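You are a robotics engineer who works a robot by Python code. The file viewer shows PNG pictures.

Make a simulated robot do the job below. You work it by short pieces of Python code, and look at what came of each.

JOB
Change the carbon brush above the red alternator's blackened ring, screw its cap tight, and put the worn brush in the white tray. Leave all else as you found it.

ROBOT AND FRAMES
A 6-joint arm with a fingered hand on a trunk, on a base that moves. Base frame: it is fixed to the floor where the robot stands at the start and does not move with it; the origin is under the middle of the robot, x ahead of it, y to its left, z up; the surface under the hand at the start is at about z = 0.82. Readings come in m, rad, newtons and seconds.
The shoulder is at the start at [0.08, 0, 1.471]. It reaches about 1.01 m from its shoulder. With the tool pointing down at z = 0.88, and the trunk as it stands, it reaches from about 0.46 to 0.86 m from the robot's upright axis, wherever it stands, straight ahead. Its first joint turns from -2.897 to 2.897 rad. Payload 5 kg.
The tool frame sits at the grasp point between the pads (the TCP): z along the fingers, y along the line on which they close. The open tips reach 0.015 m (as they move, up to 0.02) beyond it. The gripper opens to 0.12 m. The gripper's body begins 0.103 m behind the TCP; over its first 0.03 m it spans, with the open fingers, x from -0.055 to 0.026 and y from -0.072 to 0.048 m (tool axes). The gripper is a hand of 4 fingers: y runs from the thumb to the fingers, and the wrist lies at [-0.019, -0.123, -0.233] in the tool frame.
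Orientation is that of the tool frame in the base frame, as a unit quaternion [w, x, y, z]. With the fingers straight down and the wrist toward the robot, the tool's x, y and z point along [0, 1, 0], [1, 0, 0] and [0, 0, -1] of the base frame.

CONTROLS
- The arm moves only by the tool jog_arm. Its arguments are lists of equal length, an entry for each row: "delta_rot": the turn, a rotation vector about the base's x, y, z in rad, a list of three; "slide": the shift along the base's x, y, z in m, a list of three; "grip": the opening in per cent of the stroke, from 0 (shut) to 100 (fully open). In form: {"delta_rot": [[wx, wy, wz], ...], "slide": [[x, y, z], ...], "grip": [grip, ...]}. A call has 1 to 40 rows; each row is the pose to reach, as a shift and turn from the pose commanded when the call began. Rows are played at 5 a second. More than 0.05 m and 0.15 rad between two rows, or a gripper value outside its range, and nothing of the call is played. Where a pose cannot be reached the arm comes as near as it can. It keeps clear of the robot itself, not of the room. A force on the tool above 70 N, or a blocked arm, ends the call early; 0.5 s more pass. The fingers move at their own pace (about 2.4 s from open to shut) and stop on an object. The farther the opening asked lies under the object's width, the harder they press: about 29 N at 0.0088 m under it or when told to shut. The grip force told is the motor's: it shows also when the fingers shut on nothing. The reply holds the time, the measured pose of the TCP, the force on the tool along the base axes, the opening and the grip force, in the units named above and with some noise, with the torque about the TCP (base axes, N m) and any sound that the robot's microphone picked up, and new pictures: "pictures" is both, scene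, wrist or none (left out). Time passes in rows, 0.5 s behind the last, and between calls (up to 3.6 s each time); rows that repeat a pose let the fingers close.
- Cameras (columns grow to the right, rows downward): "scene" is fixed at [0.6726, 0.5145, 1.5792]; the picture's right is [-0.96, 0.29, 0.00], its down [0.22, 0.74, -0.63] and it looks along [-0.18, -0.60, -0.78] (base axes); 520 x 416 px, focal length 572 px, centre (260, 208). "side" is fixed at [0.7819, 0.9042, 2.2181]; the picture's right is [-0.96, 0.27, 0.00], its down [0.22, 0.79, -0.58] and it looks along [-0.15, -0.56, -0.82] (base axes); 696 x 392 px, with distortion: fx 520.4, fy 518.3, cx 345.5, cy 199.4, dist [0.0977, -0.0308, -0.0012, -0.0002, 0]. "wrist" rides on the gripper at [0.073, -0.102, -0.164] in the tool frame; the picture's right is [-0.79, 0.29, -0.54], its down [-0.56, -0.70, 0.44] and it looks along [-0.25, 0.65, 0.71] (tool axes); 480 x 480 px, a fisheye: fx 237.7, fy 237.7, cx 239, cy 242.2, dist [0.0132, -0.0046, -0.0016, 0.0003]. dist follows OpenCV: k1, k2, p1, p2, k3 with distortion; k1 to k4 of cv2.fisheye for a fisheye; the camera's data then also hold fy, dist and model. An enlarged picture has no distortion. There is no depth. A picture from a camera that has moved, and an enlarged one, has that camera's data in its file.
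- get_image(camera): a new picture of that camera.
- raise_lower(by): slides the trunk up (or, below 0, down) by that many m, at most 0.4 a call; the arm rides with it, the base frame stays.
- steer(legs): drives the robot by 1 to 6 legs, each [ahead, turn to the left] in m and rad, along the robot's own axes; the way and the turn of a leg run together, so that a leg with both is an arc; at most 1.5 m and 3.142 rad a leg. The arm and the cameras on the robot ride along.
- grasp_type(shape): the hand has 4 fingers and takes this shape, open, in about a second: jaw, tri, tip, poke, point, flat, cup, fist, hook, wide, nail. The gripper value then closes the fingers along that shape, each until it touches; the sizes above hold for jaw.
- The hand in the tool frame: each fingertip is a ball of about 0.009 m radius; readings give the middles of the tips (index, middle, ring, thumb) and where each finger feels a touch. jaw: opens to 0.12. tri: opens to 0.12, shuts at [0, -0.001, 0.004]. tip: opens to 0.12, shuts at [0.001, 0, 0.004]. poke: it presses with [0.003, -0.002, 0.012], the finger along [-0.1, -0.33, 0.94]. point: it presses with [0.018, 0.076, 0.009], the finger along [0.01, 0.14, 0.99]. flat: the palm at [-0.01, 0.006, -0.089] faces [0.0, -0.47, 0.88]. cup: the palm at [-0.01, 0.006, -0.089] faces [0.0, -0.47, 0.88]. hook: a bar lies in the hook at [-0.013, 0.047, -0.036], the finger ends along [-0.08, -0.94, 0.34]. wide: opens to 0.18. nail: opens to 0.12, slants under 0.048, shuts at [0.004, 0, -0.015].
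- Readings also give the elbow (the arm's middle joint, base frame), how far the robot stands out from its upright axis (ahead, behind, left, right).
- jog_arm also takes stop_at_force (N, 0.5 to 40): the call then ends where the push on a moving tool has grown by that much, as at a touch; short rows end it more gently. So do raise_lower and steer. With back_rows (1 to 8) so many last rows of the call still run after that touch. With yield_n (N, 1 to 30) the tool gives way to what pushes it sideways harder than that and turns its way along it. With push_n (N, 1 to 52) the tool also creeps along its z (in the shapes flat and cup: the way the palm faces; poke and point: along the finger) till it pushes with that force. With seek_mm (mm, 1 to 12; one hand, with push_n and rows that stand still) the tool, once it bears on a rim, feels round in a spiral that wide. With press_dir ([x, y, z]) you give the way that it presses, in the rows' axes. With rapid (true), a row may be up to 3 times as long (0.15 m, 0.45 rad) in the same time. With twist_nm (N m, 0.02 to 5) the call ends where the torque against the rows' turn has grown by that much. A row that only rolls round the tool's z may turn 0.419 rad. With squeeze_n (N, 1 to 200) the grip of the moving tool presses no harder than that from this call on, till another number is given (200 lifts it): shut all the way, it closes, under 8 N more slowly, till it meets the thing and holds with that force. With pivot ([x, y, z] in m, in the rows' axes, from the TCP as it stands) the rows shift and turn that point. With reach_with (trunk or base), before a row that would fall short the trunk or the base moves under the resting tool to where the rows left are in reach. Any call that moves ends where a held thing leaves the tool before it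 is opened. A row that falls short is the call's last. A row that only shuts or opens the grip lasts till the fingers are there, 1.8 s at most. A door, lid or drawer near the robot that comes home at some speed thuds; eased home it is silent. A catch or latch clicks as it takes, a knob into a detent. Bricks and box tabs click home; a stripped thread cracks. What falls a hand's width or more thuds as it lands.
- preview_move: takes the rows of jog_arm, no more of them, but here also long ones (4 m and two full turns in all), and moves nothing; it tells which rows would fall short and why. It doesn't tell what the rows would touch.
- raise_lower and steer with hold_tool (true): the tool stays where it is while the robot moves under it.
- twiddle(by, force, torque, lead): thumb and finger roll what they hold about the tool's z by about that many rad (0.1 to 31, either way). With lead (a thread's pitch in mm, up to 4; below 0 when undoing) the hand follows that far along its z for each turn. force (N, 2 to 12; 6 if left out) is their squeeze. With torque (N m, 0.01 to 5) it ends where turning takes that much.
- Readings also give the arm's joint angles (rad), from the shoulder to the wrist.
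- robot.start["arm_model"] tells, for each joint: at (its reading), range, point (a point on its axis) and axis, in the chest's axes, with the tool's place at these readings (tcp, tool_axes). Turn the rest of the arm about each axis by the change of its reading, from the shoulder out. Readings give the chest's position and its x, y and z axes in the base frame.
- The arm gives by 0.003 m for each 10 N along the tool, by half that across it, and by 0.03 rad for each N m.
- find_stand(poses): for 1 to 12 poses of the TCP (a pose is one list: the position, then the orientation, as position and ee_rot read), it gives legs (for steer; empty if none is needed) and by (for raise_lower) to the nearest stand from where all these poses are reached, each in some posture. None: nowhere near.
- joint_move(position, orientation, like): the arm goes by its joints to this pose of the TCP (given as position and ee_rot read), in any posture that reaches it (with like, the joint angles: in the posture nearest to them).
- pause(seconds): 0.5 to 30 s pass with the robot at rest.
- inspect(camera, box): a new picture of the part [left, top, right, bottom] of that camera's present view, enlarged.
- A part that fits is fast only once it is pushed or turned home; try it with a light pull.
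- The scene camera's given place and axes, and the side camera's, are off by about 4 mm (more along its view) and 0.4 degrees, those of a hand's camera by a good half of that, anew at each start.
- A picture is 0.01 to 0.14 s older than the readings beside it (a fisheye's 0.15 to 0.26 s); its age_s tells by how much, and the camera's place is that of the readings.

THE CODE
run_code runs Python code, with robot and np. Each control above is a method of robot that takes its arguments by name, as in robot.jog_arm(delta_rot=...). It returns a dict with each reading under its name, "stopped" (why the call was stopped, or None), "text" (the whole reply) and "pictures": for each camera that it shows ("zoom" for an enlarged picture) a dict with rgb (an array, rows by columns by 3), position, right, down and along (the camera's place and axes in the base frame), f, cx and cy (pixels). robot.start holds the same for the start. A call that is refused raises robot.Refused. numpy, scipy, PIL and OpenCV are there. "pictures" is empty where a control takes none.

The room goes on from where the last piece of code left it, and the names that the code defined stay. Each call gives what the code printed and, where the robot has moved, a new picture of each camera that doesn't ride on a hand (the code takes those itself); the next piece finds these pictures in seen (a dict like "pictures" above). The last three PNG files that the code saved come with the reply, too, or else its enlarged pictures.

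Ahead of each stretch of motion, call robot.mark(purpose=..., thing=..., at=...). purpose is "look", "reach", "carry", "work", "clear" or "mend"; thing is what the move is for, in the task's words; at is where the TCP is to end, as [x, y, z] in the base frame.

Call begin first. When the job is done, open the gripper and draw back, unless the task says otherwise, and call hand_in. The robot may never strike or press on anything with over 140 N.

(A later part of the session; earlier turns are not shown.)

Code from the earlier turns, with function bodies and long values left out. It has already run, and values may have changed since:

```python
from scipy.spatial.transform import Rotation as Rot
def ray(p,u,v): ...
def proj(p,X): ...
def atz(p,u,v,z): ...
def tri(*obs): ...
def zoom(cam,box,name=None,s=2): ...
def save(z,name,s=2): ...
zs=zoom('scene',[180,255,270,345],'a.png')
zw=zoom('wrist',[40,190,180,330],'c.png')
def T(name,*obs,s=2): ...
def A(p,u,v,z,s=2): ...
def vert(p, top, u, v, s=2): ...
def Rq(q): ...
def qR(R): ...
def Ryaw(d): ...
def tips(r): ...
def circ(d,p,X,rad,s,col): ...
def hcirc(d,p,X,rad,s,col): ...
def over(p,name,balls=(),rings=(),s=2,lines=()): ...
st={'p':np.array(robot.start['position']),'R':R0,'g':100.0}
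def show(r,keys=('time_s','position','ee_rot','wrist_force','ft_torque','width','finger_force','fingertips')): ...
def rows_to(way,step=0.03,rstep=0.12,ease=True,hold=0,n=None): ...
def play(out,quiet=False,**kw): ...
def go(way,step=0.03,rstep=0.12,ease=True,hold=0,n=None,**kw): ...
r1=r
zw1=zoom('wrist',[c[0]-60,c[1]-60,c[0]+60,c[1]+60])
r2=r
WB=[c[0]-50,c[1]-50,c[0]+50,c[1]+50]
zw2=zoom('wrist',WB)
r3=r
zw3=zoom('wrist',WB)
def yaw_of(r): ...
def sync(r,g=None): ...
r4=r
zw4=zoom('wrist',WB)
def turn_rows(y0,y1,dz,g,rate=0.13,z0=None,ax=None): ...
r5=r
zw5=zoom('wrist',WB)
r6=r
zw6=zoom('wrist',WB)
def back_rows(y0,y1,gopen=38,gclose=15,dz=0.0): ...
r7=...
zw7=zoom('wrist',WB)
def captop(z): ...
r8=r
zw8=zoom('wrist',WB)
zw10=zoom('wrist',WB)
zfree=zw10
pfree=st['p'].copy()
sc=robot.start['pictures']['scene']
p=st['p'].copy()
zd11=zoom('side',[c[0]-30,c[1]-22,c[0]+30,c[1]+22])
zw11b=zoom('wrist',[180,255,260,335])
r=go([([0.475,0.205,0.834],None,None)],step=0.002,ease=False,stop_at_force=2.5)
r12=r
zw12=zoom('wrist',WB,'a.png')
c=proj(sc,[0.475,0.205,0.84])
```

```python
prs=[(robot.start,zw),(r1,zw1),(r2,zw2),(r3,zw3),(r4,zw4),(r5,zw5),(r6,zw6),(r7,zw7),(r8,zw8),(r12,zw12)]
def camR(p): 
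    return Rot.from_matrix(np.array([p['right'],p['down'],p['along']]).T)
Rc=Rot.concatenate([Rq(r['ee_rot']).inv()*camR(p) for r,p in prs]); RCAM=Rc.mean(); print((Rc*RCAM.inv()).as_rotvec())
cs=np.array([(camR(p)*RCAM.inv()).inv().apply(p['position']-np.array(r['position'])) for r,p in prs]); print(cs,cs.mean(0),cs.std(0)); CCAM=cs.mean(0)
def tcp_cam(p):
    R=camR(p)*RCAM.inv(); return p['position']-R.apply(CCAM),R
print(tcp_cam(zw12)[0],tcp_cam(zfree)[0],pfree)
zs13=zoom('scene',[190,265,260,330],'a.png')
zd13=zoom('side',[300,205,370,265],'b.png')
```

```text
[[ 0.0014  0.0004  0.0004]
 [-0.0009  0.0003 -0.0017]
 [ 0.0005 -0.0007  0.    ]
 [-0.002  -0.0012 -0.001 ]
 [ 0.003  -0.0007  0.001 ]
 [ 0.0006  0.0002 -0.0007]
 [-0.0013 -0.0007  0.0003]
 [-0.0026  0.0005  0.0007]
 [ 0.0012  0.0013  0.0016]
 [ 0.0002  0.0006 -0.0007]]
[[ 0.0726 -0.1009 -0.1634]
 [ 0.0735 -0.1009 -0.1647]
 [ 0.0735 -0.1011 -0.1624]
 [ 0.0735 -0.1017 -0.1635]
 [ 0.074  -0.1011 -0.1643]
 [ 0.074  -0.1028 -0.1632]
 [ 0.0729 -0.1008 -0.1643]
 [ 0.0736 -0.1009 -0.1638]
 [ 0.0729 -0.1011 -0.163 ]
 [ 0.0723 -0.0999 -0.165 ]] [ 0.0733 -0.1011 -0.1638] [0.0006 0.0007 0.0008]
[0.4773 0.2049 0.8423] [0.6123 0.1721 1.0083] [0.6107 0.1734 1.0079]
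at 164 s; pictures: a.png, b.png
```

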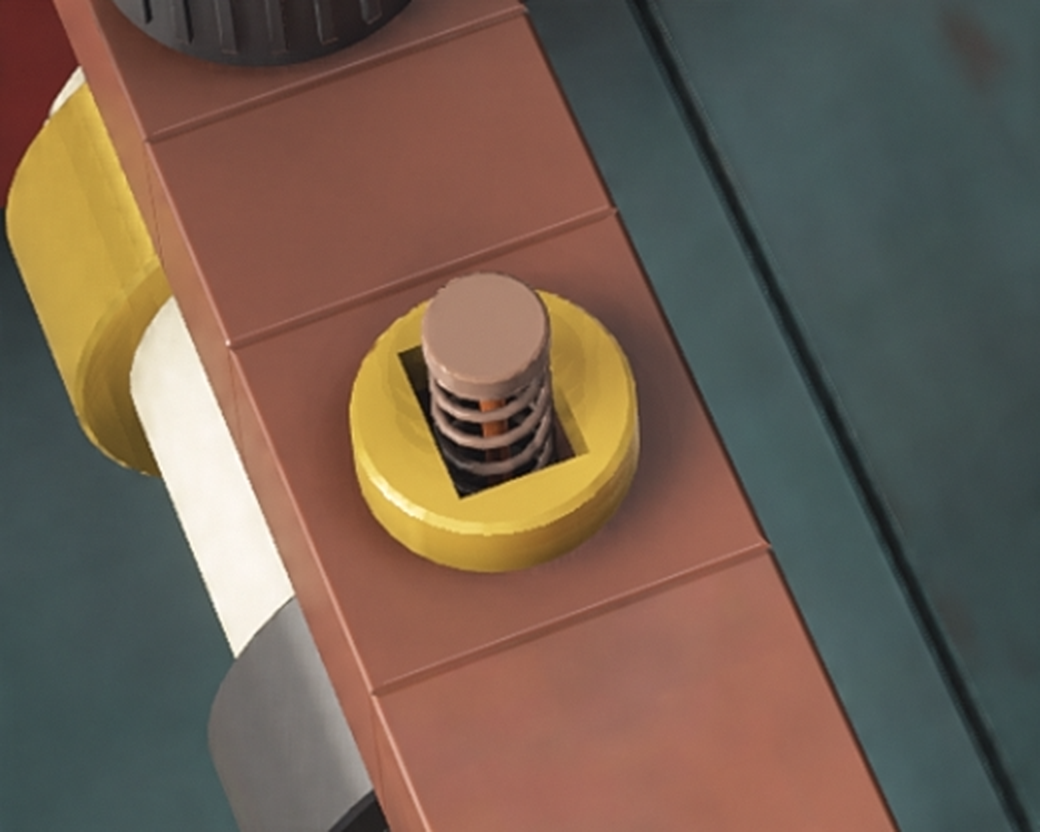

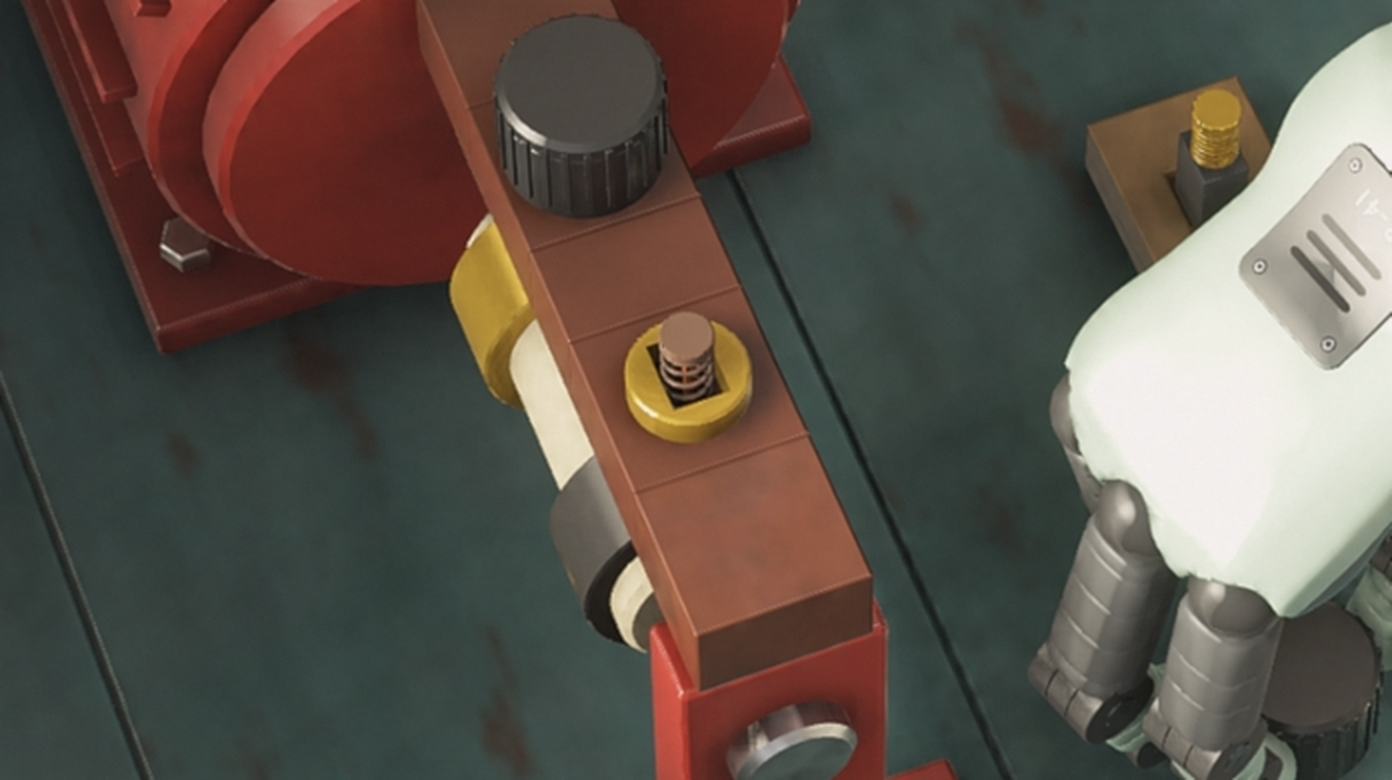

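```python
zbar=0.981
P=[A(zs13,*q,zbar) for q in [(231,346),(615,210),(768,545),(374,693)]]; cen=np.mean(P,0); print(np.array(P),cen)
slot=[(398,354),(459,498),(588,453)]
mid=(np.array(slot[0])+np.array(slot[2]))/2
zn=vert(zs13,cen,*mid); print('neck top',zn)
Q=[A(zs13,*q,zn[2]) for q in slot]; print(np.linalg.norm(Q[0]-Q[1]),np.linalg.norm(Q[2]-Q[1]),np.degrees(np.arctan2(*(Q[1]-Q[0])[[1,0]])))
zt=vert(zs13,cen,484,327); print('worn top',zt, 'dia',np.linalg.norm(A(zs13,421,327,zt[2])-A(zs13,548,327,zt[2])))
print('neck dia',np.linalg.norm(A(zs13,350,415,zn[2])-A(zs13,637,400,zn[2])))
print('cap top',vert(zs,cen,493,302))
# ring top
print('ring', A(zs,355,770,0.93))
```

```text
[[0.6362 0.1545 0.981 ]
 [0.5977 0.1505 0.981 ]
 [0.5936 0.1894 0.981 ]
 [0.632  0.1937 0.981 ]] [0.6149 0.172  0.981 ]
neck top [0.6149 0.172  0.9886]
0.016418967572811166 0.012559919925426159 95.82906687773986
worn top [0.615  0.172  1.0023] dia 0.011546243524613956
neck dia 0.02648172595235218
cap top [0.6148 0.172  1.0087]
ring [0.6425 0.1895 0.93  ]
at 164 s; pictures: none, as the robot has not moved
```

```python
st['p']=np.array([0.475,0.205,0.8410]); st['R']=Ryaw(20); PARKTCP=st['p'].copy()
robot.mark(purpose='clear',thing='cap',at=[0.475,0.205,0.88])
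p=st['p'].copy()
out=[(p,Ryaw(20),36),(p+[0,0,0.003],Ryaw(20),42),(p+[0,0,0.014],Ryaw(20),46),(p+[0,0,0.034],Ryaw(20),50)]
st0=dict(st); st['p'],st['R'],st['g']=out[-1]
out2=rows_to([([0.485,0.202,0.96],Ryaw(16),60),([0.515,0.195,1.025],Ryaw(12),70),([0.56,0.184,1.048],Ryaw(8),80),([0.611,0.1733,1.045],Ryaw(6),85)],step=0.033,ease=False)
st.update(st0)
p_,R_,g_=out2[-1]; pm=out2[-2][0]
out2=out2[:-1]+[(pm+(p_-pm)*0.7,R_,g_),(p_,R_,g_)]
robot.mark(purpose='reach',thing='worn brush',at=[0.611,0.1733,1.002])
r=play(out+out2,quiet=True); print(r['position'],r['stopped'])
r=robot.grasp_type(shape='tip'); st['g']=100; print(r['text']); r14=r
WB2=[170,255,260,345]
zw14=zoom('wrist',WB2); print(tcp_cam(zw14)[0])
over(zw14,'a.png',[],[([0.611,0.1733,1.001],0.0058),([0.611,0.1733,0.9876],0.0132)])
c=proj(sc,[0.475,0.205,0.84]); zs14=zoom('scene',[c[0]-40,c[1]-35,c[0]+40,c[1]+35],'b.png')
```

```text
[0.6115, 0.1723, 1.0455] None
time_s: 168.3
position: [0.611, 0.1724, 1.0455]
ee_rot: [0.001, 0.67, 0.743, 0.0]
wrist_force: [-0.1, 0.0, -0.4]
ft_torque: [0.0, -0.01, 0.04]
width: 0.1106
finger_force: 0.0
shape: tip
fingertips: [[0.0011, 0.0626, 0.0057], [-0.0118, -0.0038, -0.0495], [-0.0328, -0.0089, -0.0651], [-0.0006, -0.0688, 0.0017]]
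joint angles: [-0.328, 0.274, 0.0, 1.988, -0.134, -1.627, 0.173]
elbow: [0.2191, 0.0473, 1.0905]
trunk travel left (down, up): [-0.75, 0.09]
robot x, y, heading: [0.0022, -0.0011, -0.003]
stands out: [0.686, 0.296, 0.338, 0.338]
chest position: [-0.0002, 0.0005, 1.4742]
chest axes: [[1.0, 0.0, 0.0], [0.0, 1.0, -0.0001], [0.0, 0.0001, 1.0]]
[0.6113 0.1721 1.0454]
at 169 s; pictures: scene, side, a.png, b.png
```

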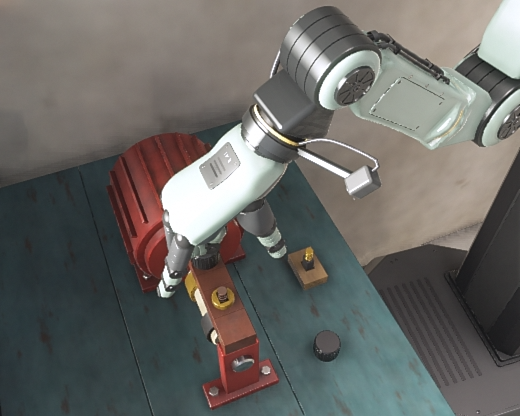

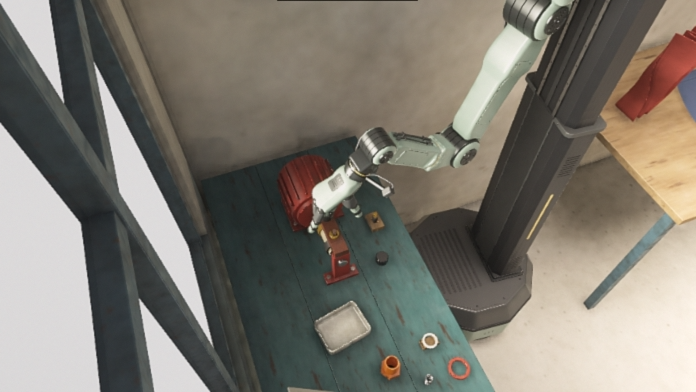

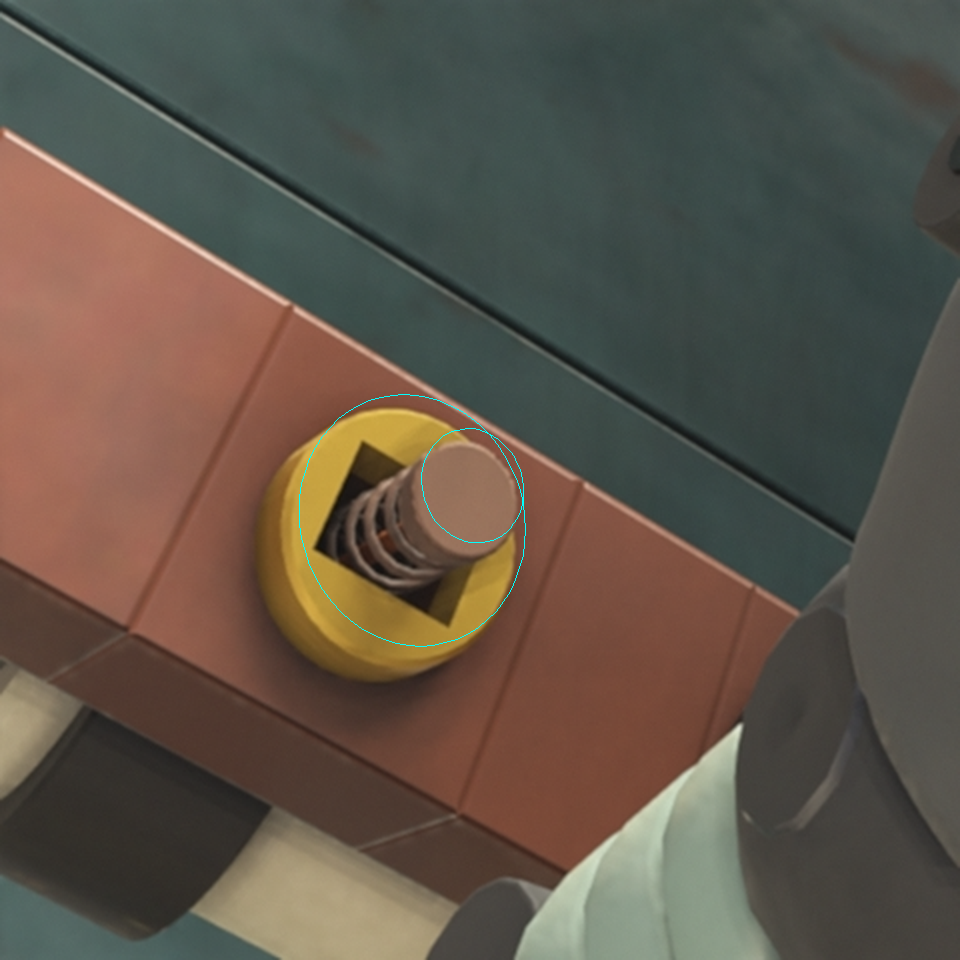

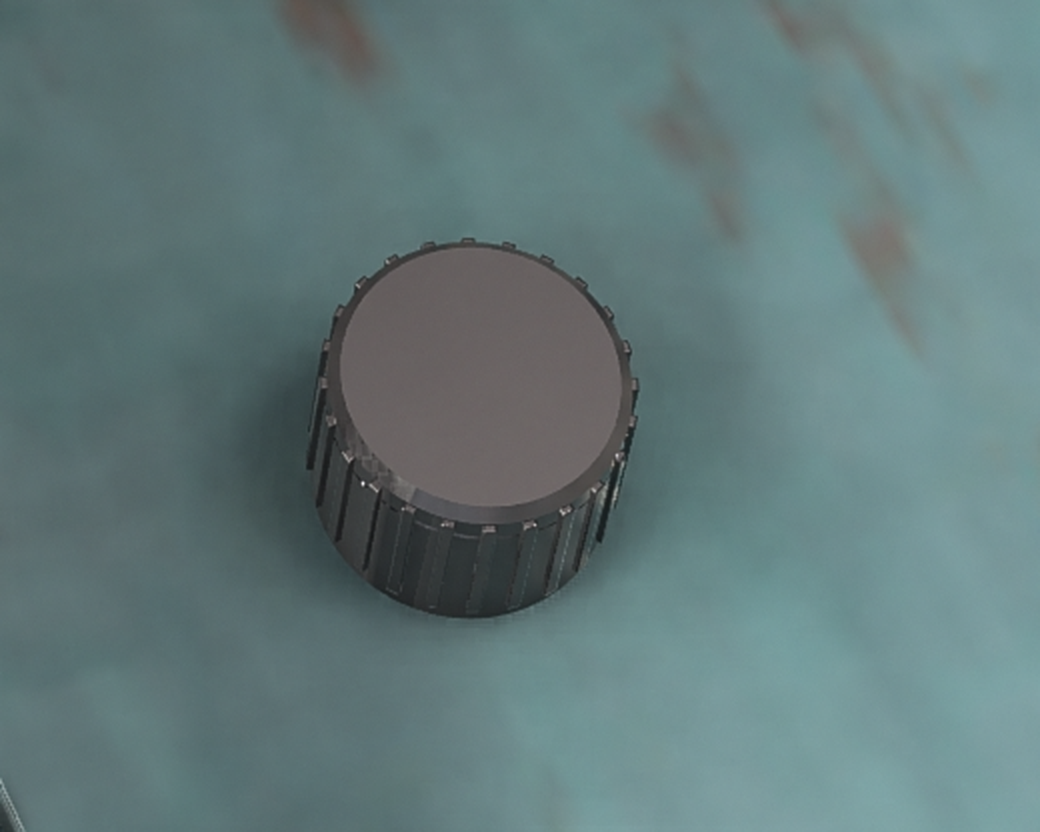

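```python
HOLD=np.array([0.6106,0.1739])
zs_=[1.044,1.041,1.037,1.032,1.026,1.020,1.014,1.008,1.004,1.002]
gs_=[90,81,72,63,54,45,37,30,25,22]
p0_=st['p'].copy()
out=[(np.r_[p0_[:2]+(HOLD-p0_[:2])*min(1,(i+1)/5),z],Ryaw(6),g) for i,(z,g) in enumerate(zip(zs_,gs_))]
p,R,g=out[-1]
out+=[(p,R,0)]*3
r=play(out,squeeze_n=8); r15=r
zw15=zoom('wrist',WB); print(tcp_cam(zw15)[0]); save(zw15,'a.png')
zs15=zoom('scene',[190,265,260,330],'b.png')
```

```text
time_s: 172.5
position: [0.6096, 0.1735, 1.0039]
ee_rot: [0.001, 0.67, 0.743, 0.0]
wrist_force: [0.0, 0.0, 0.1]
mean force: [0.28, -0.08, -0.22]
ft_torque: [0.01, -0.02, 0.02]
width: 0.0091
finger_force: 7.8
shape: tip
fingertips: [[0.0021, 0.0119, 0.0055], [-0.0124, -0.0037, -0.063], [-0.033, -0.0083, -0.0721], [0.0003, -0.014, 0.0028]]
touch: [[0.0004, 0.0049, 0.0054], -, -, [-0.0008, -0.006, 0.0037]]
joint angles: [-0.333, 0.222, 0.0, 1.922, -0.138, -1.51, 0.194]
elbow: [0.2033, 0.0421, 1.0811]
joints allow a turn about the tool's z of: [1.222, -1.745]
trunk travel left (down, up): [-0.75, 0.09]
robot x, y, heading: [0.0022, -0.0011, -0.003]
stands out: [0.664, 0.296, 0.338, 0.338]
chest position: [-0.0002, 0.0005, 1.4742]
chest axes: [[1.0, 0.0, -0.0001], [0.0, 1.0, -0.0001], [0.0001, 0.0001, 1.0]]
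[0.6095 0.1744 1.0031]
at 172 s; pictures: scene, side, a.png, b.png
```

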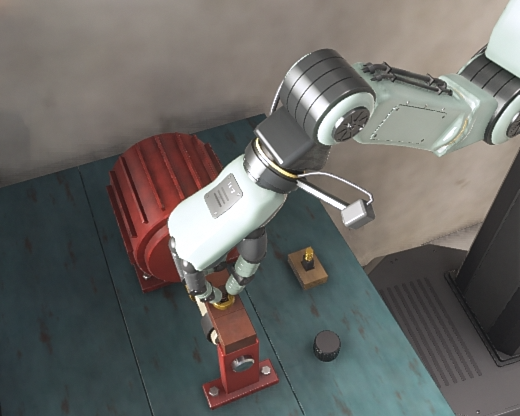

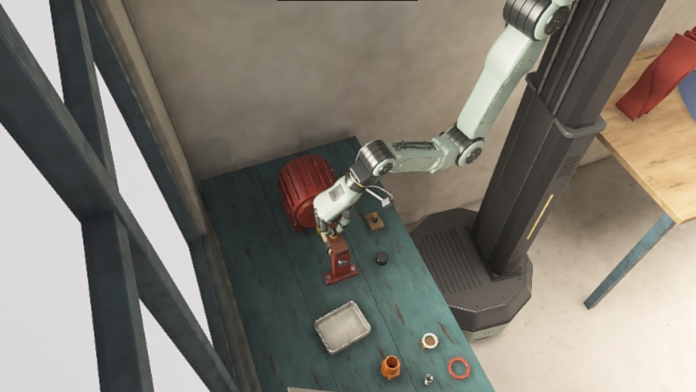

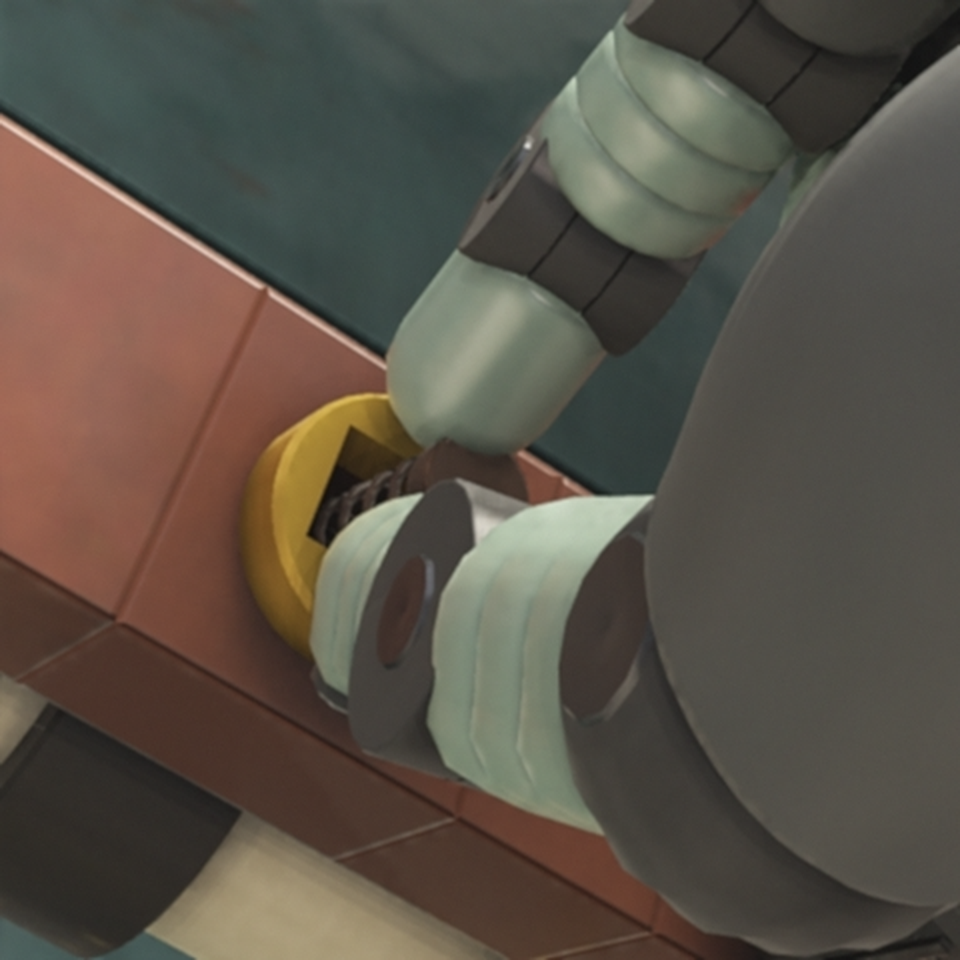

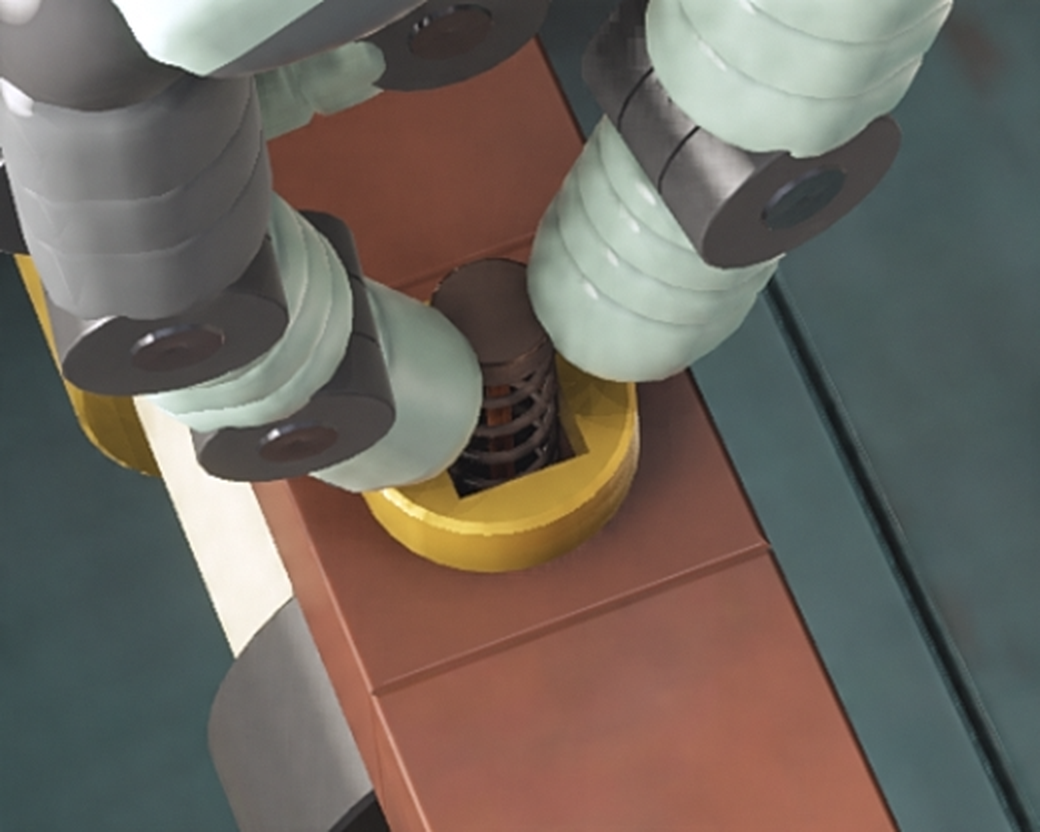

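```python
robot.mark(purpose='carry',thing='worn brush',at=[0.645,0.378,0.872])
p=st['p'].copy()
r=go([([p[0],p[1]-0.0004,1.058],None,None)],step=0.008); r16=r
zw16=zoom('wrist',WB2); print(tcp_cam(zw16)[0]); save(zw16,'a.png')
zs16=zoom('scene',[175,235,275,325],'b.png')
```

```text
time_s: 174.1
position: [0.6114, 0.1732, 1.0296]
ee_rot: [0.0, 0.67, 0.743, 0.0]
wrist_force: [-1.1, 0.3, 0.3]
ft_torque: [0.0, -0.03, 0.0]
width: 0.0
finger_force: 3.1
shape: tip
fingertips: [[0.0021, 0.0083, 0.0045], [-0.012, -0.005, -0.0558], [-0.0331, -0.0079, -0.066], [0.0005, -0.0096, 0.0044]]
joint angles: [-0.332, 0.253, 0.0, 1.965, -0.136, -1.583, 0.182]
elbow: [0.2143, 0.0429, 1.0867]
joints allow a turn about the tool's z of: [1.047, -1.745]
trunk travel left (down, up): [-0.75, 0.09]
robot x, y, heading: [0.0022, -0.0011, -0.003]
stands out: [0.664, 0.296, 0.338, 0.338]
chest position: [-0.0002, 0.0005, 1.4742]
chest axes: [[1.0, 0.0, -0.0001], [0.0, 1.0, -0.0001], [0.0001, 0.0001, 1.0]]
stopped in row 6: the held thing left the tool; the commanded pose is now the measured one
[0.611  0.1736 1.0308]
at 174 s; pictures: scene, side, a.png, b.png
```

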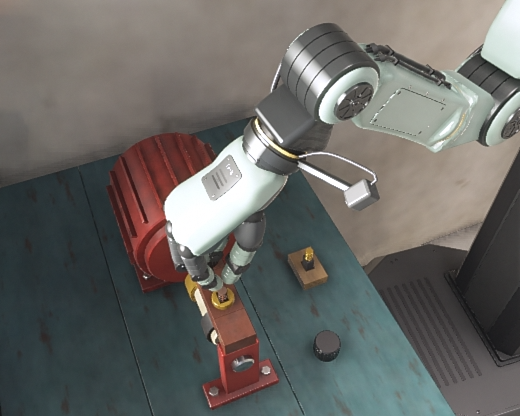

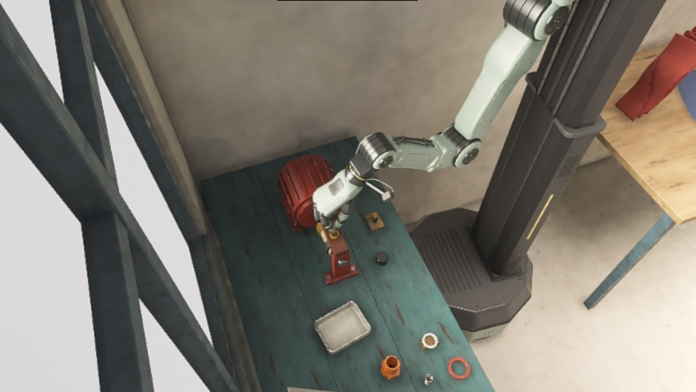

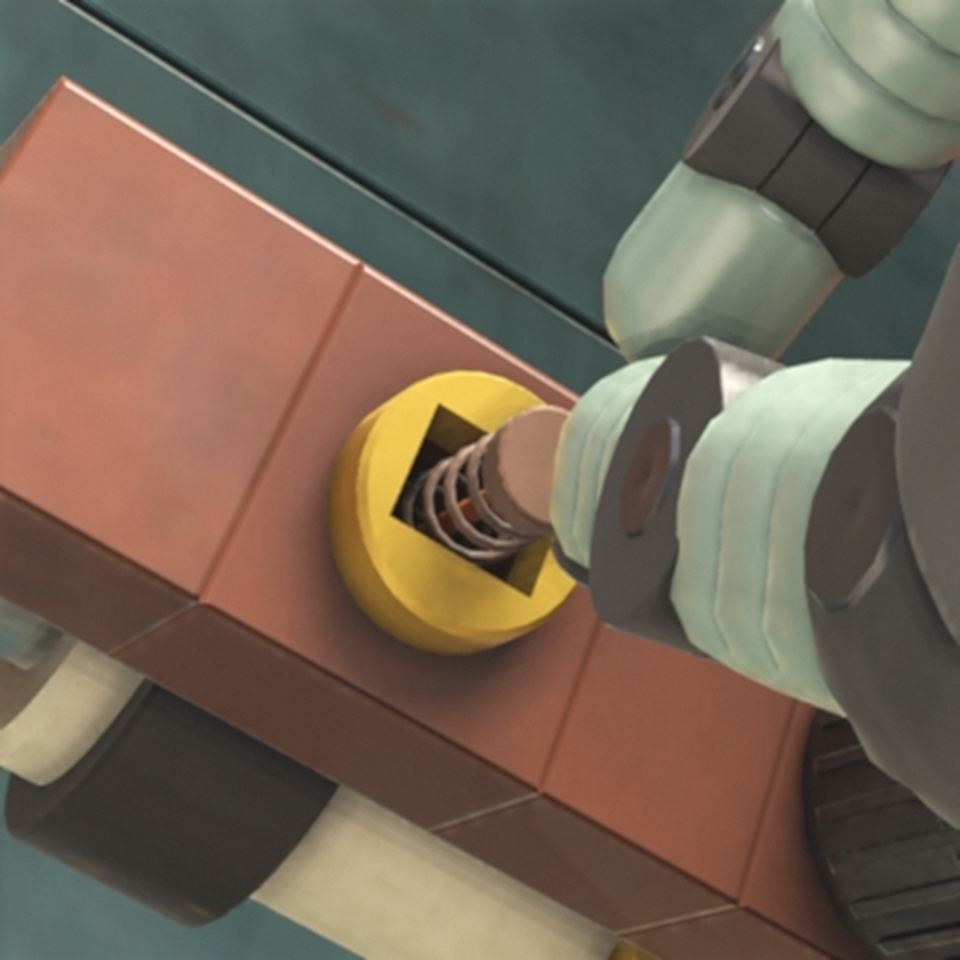

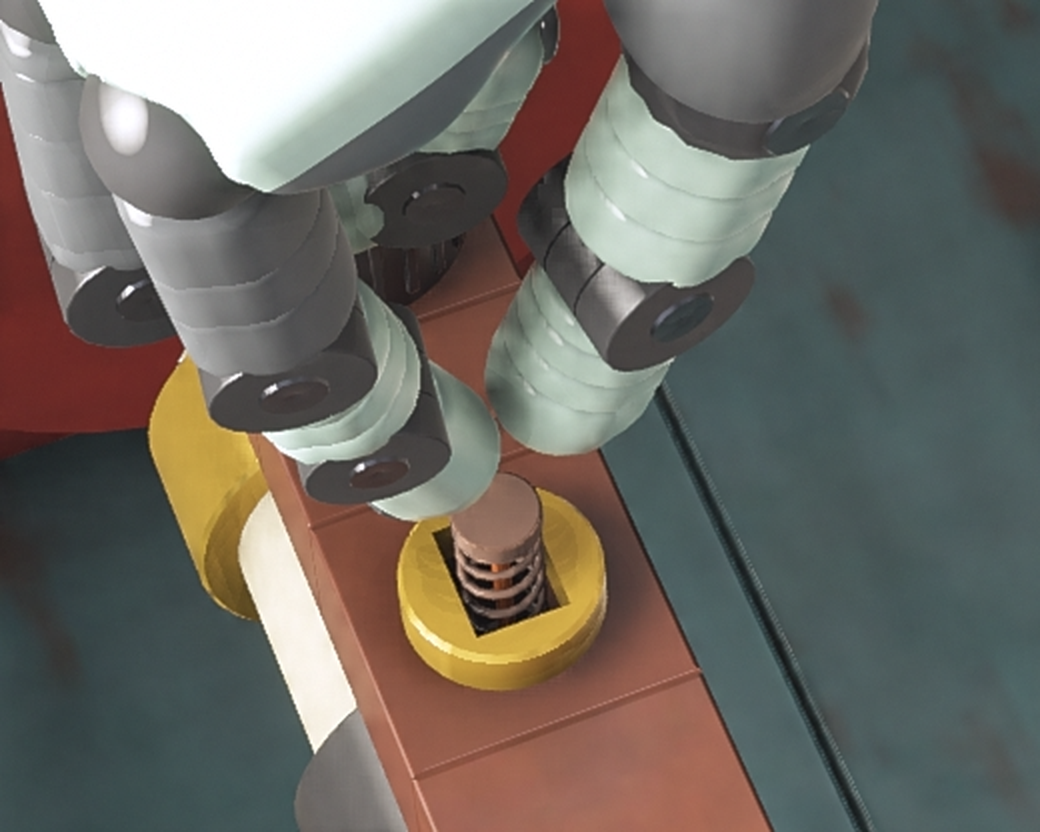

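```python
a=T('slot -x+y',(zw11b,286,517),(zw14,314,549),(zw16,392,515),(zw15,308,535))
b=T('slot -x-y',(zw11b,295,706),(zw14,450,626),(zw16,530,596))
T('seam -x+y',(zw11b,108,411),(zw14,130,630),(zw16,198,601),(zw15,117,622))
T('seam -x-y',(zw11b,119,866),(zw14,460,815),(zw16,540,792),(zw15,459,817))
for p,q in [(zw14,[(314,549),(450,626),(362,441)]),(zw16,[(392,515),(530,596),(440,404)])]:
    Q=np.array([A(p,*x,a[2]) for x in q]); c=(Q[1]+Q[2])/2; print(Q,c,np.linalg.norm(Q[0]-Q[1]),np.linalg.norm(Q[0]-Q[2]))
    if p is zw14: print('top',vert(p,c,467,500))
# the grasp picture in the tool frame
tc,Rt=tcp_cam(zw15)
tp=tc+Rt.apply(np.array(r15['fingertips'])[[0,3]])
Q=np.array([A(zw15,*x,a[2]) for x in [(308,535),(351,427)]]); print(Q,tc,tp)
c15=Q.mean(0)+0.0082*np.array([np.sin(np.radians(6)),-np.cos(np.radians(6)),0]); print('slot centre in grasp picture',c15,'in tool',Rt.inv().apply(c15-tc))
over(zw15,'a.png',tp,[(c15+[0,0,0.0137],0.0058),(c15,0.0132)])
SO=np.array([0.6149,0.172,0.9886])-c15
over(zs15,'b.png',tp+SO,[(c15+SO+[0,0,0.0137],0.0058)])
```

```text
slot -x+y [0.6044 0.1801 0.9838] [0.0023, 0.001, 0.0003, 0.0011]
slot -x-y [0.6065 0.1631 0.9843] [0.002, 0.0013, 0.0007]
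seam -x+y [0.5894 0.1905 0.9755] [0.0021, 0.0007, 0.0003, 0.0012]
seam -x-y [0.5938 0.1497 0.9759] [0.0025, 0.001, 0.0003, 0.0011]
[[0.6033 0.1802 0.9838]
 [0.6053 0.1631 0.9838]
 [0.6162 0.1817 0.9838]] [0.6107 0.1724 0.9838] 0.01721182996671877 0.013002296499675565
top [0.6107 0.1723 0.9982]
[[0.6042 0.1799 0.9838]
 [0.606  0.163  0.9838]
 [0.6171 0.1813 0.9838]] [0.6116 0.1722 0.9838] 0.017024818276098346 0.013043809309255344
[[0.6031 0.1802 0.9838]
 [0.6159 0.1816 0.9838]] [0.6095 0.1744 1.0031] [[0.6212 0.1777 0.9976]
 [0.5956 0.1733 1.0003]]
slot centre in grasp picture [0.6104 0.1727 0.9838] in tool [-0.0017  0.0007  0.0193]
at 174 s; pictures: a.png, b.png
```

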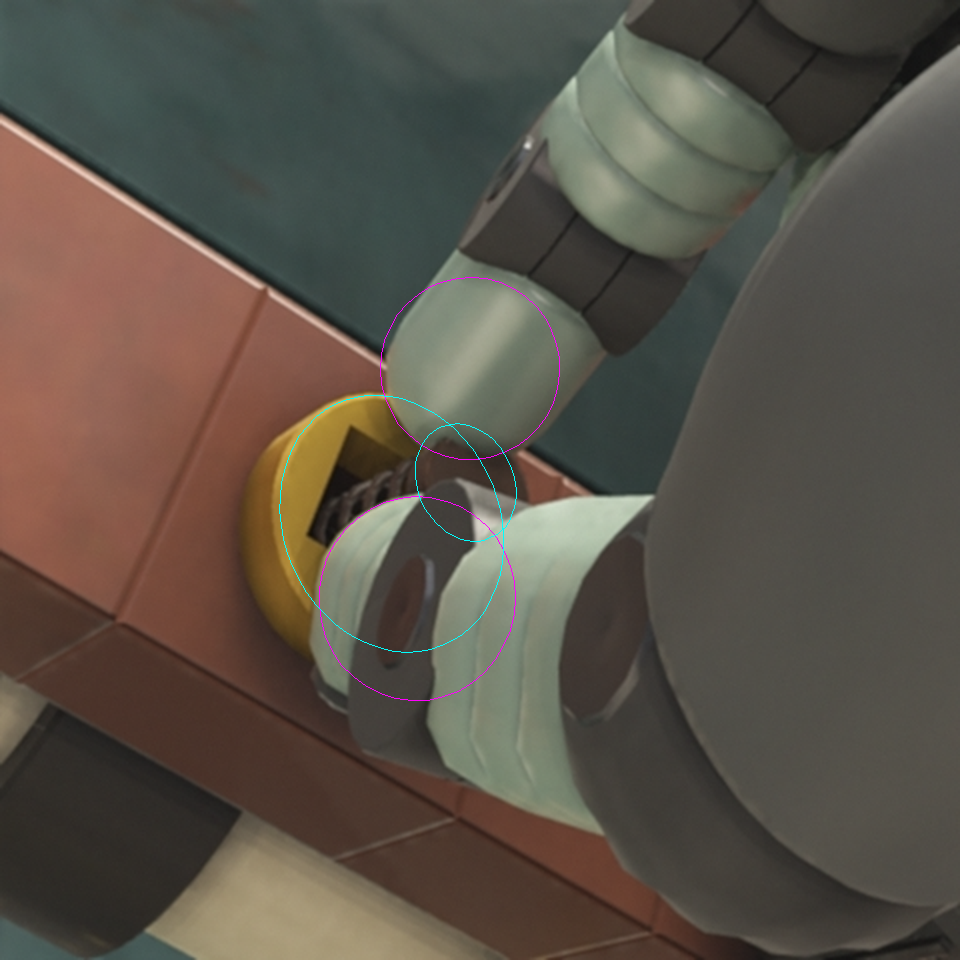

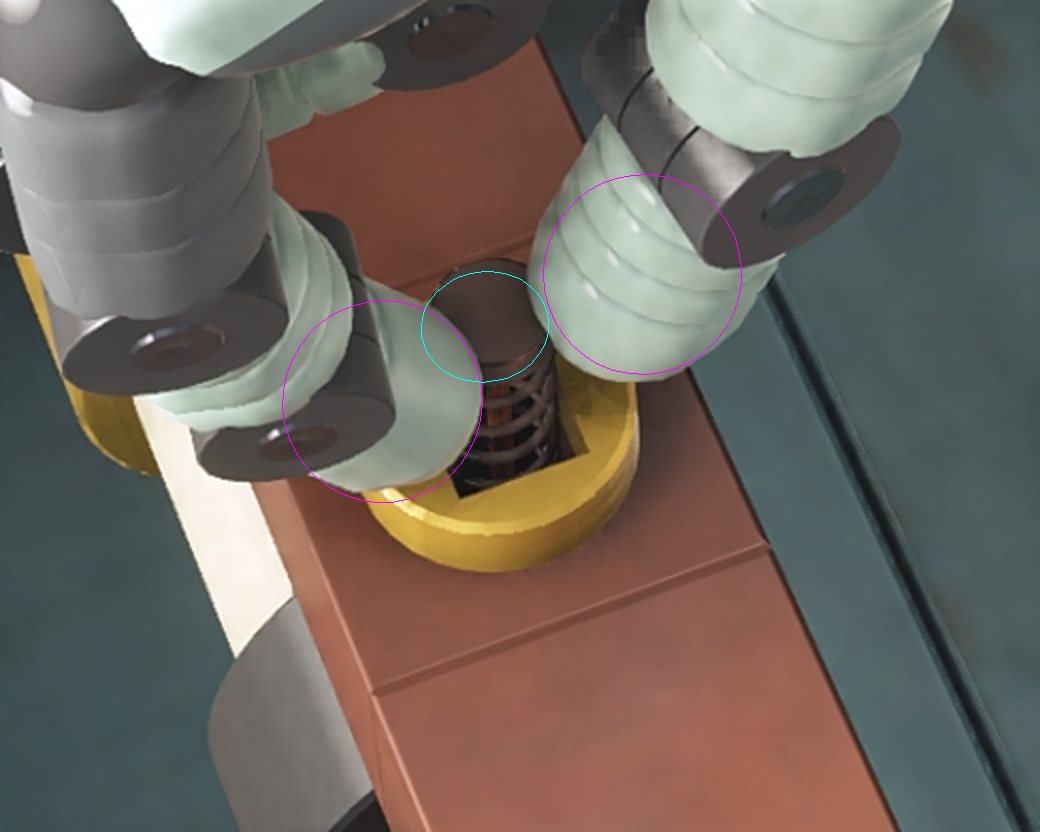

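```python
SLOT=np.array([0.6109,0.1724,0.9838])
st['p']=np.array([0.6108,0.1735,1.030]); st['R']=Rq(r16['ee_rot']); st['g']=0
robot.mark(purpose='mend',thing='worn brush (new grip)',at=[0.6117,0.1713,0.998])
zs_=[1.029,1.026,1.021,1.014,1.007,1.002,0.9992,0.998]
gs_=[10,18,21,21,21,20,18,17]
p0_=st['p'].copy(); tgt=np.array([0.6117,0.1713])
out=[(np.r_[p0_[:2]+(tgt-p0_[:2])*min(1,(i+1)/4),z],Ryaw(6),g) for i,(z,g) in enumerate(zip(zs_,gs_))]
r=play(out); r17=r
zw17=zoom('wrist',WB); tc,Rt=tcp_cam(zw17); print(tc)
tp=tc+Rt.apply(np.array(r['fingertips'])[[0,3]])
def slotpoly(c,a=0.0065,b=0.0085):
    ex=np.array([np.cos(np.radians(6)),np.sin(np.radians(6)),0]); ey=np.array([-ex[1],ex[0],0])
    return [c+ex*a*i+ey*b*j for i,j in [(1,1),(1,-1),(-1,-1),(-1,1),(1,1)]]
over(zw17,'a.png',tp,[(SLOT+[0,0,0.0142],0.006)],lines=[slotpoly(SLOT)])
SO=np.array([0.6149,0.172,0.9886])-SLOT
zs17=zoom('scene',[190,265,260,330]); over(zs17,'b.png',tp+SO,[(SLOT+SO+[0,0,0.0137],0.0058)])
```

```text
time_s: 176.2
position: [0.6126, 0.1719, 1.0006]
ee_rot: [0.001, 0.67, 0.743, 0.0]
wrist_force: [0.6, 0.3, 0.7]
ft_torque: [-0.02, 0.03, 0.0]
width: 0.0191
finger_force: 0.1
shape: tip
fingertips: [[0.0019, 0.0189, 0.0053], [-0.0116, -0.0035, -0.0565], [-0.0331, -0.0079, -0.066], [0.0002, -0.0206, 0.0038]]
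joint angles: [-0.326, 0.218, 0.0, 1.911, -0.133, -1.496, 0.188]
elbow: [0.1971, 0.041, 1.0811]
joints allow a turn about the tool's z of: [1.222, -1.92]
trunk travel left (down, up): [-0.75, 0.09]
robot x, y, heading: [0.0022, -0.0011, -0.003]
stands out: [0.665, 0.296, 0.338, 0.338]
chest position: [-0.0002, 0.0005, 1.4742]
chest axes: [[1.0, 0.0, -0.0001], [0.0, 1.0, -0.0001], [0.0001, 0.0001, 1.0]]
[0.6118 0.1711 0.9989]
at 176 s; pictures: scene, side, a.png, b.png
```

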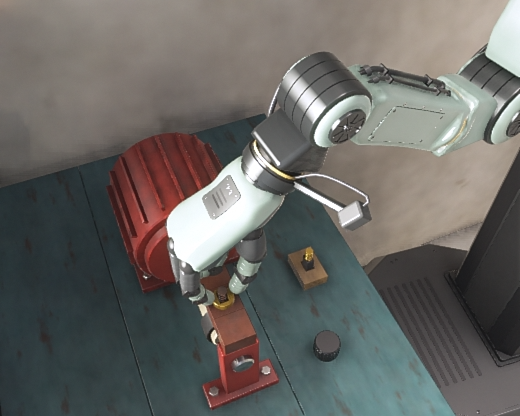

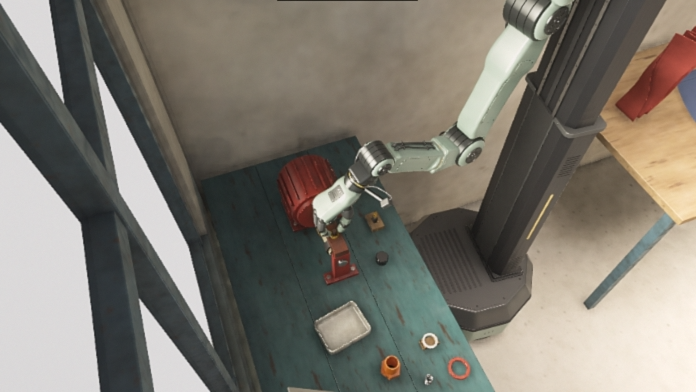

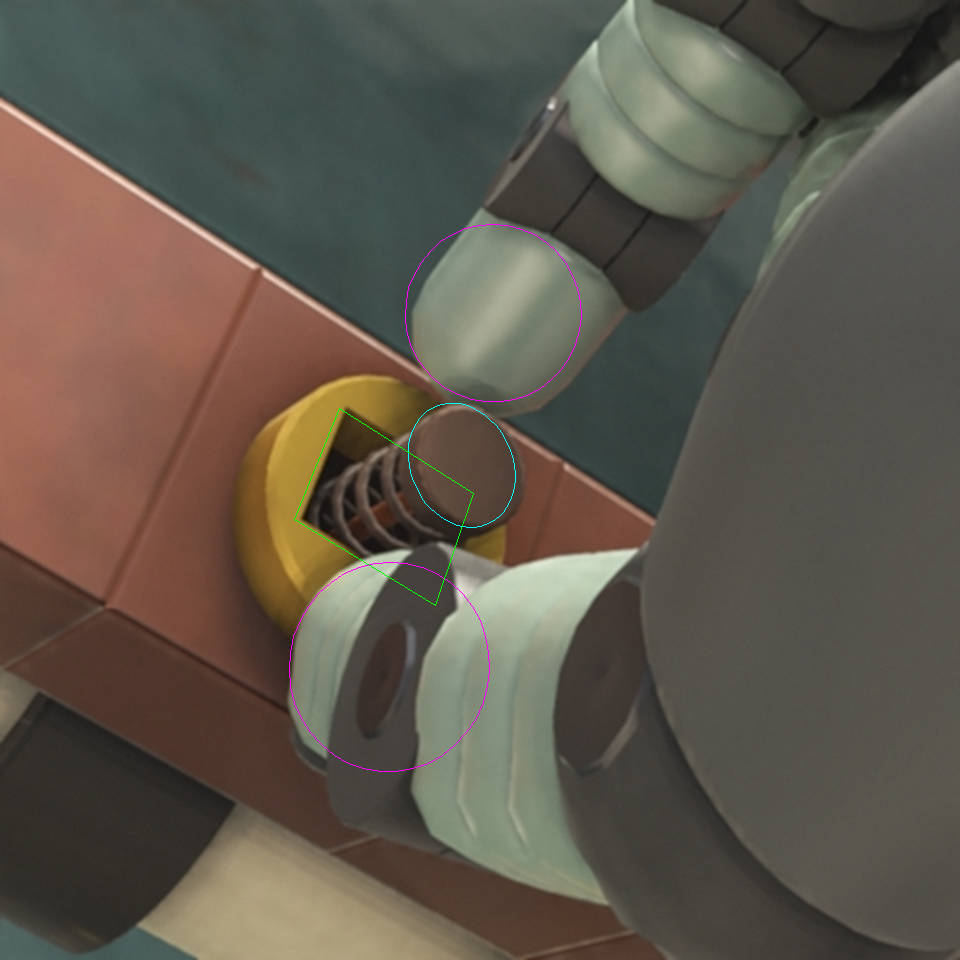

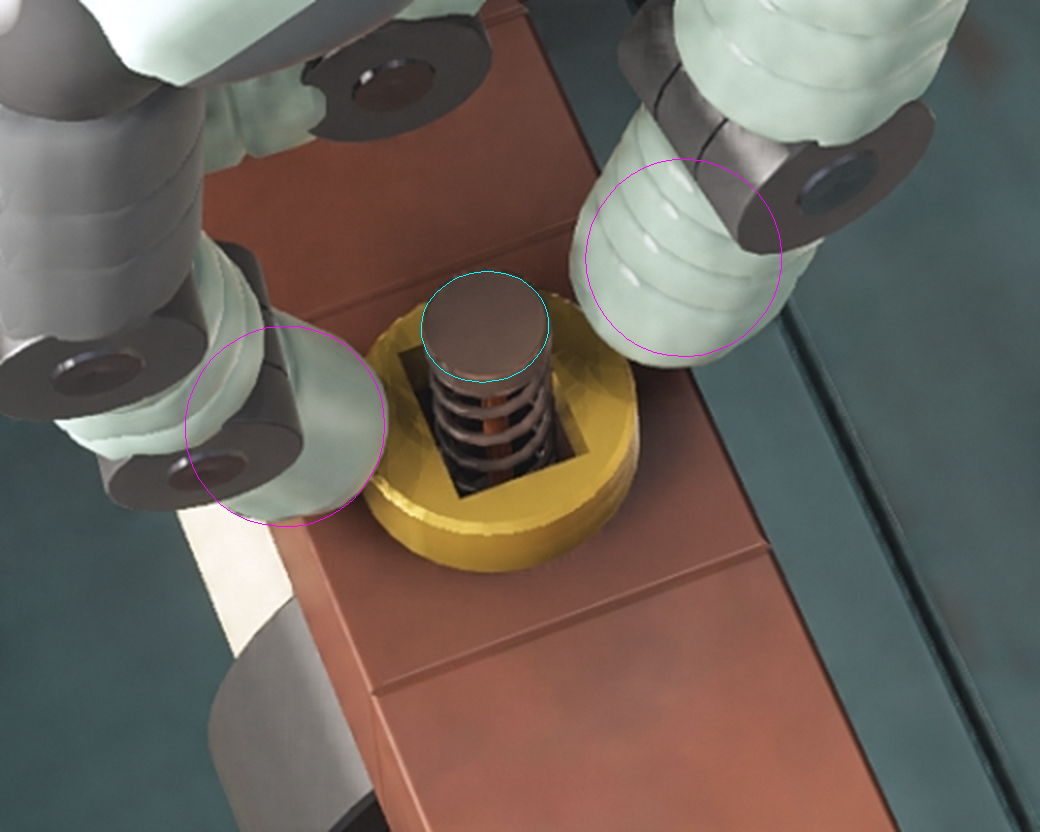

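```python
p=st['p']+[-0.0002,0.0003,-0.0015]
out=[(p,Ryaw(6),14)]+[(p,Ryaw(6),0)]*3
r=play(out,squeeze_n=8); r18=r
zw18=zoom('wrist',WB); tc,Rt=tcp_cam(zw18); print(tc)
tp=tc+Rt.apply(np.array(r['fingertips'])[[0,3]])
over(zw18,'a.png',tp,[(SLOT+[0,0,0.0142],0.006)],lines=[slotpoly(SLOT)])
zs18=zoom('scene',[190,265,260,330]); over(zs18,'b.png',tp+SO,[(SLOT+SO+[0,0,0.0137],0.0058)])
```

```text
time_s: 177.7
position: [0.6129, 0.1716, 0.9979]
ee_rot: [0.001, 0.67, 0.743, 0.0]
wrist_force: [0.6, -0.2, 3.3]
mean force: [0.53, -0.33, 1.7]
ft_torque: [-0.01, -0.01, -0.02]
width: 0.0117
finger_force: 7.4
shape: tip
fingertips: [[0.003, 0.0121, 0.004], [-0.0108, -0.004, -0.0625], [-0.0328, -0.0082, -0.0722], [-0.0005, -0.0132, 0.002]]
touch: [[0.0012, 0.0077, 0.006], -, -, [0.0006, -0.0066, 0.0041]]
joint angles: [-0.328, 0.218, 0.0, 1.909, -0.134, -1.492, 0.192]
elbow: [0.197, 0.0429, 1.0787]
joints allow a turn about the tool's z of: [1.222, -1.92]
trunk travel left (down, up): [-0.75, 0.09]
robot x, y, heading: [0.0022, -0.0011, -0.003]
stands out: [0.665, 0.296, 0.338, 0.338]
chest position: [-0.0003, 0.0003, 1.4742]
chest axes: [[1.0, 0.0, 0.0], [0.0, 1.0, 0.0], [0.0, 0.0, 1.0]]
[0.6119 0.1728 0.9983]
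at 178 s; pictures: scene, side, a.png, b.png
```

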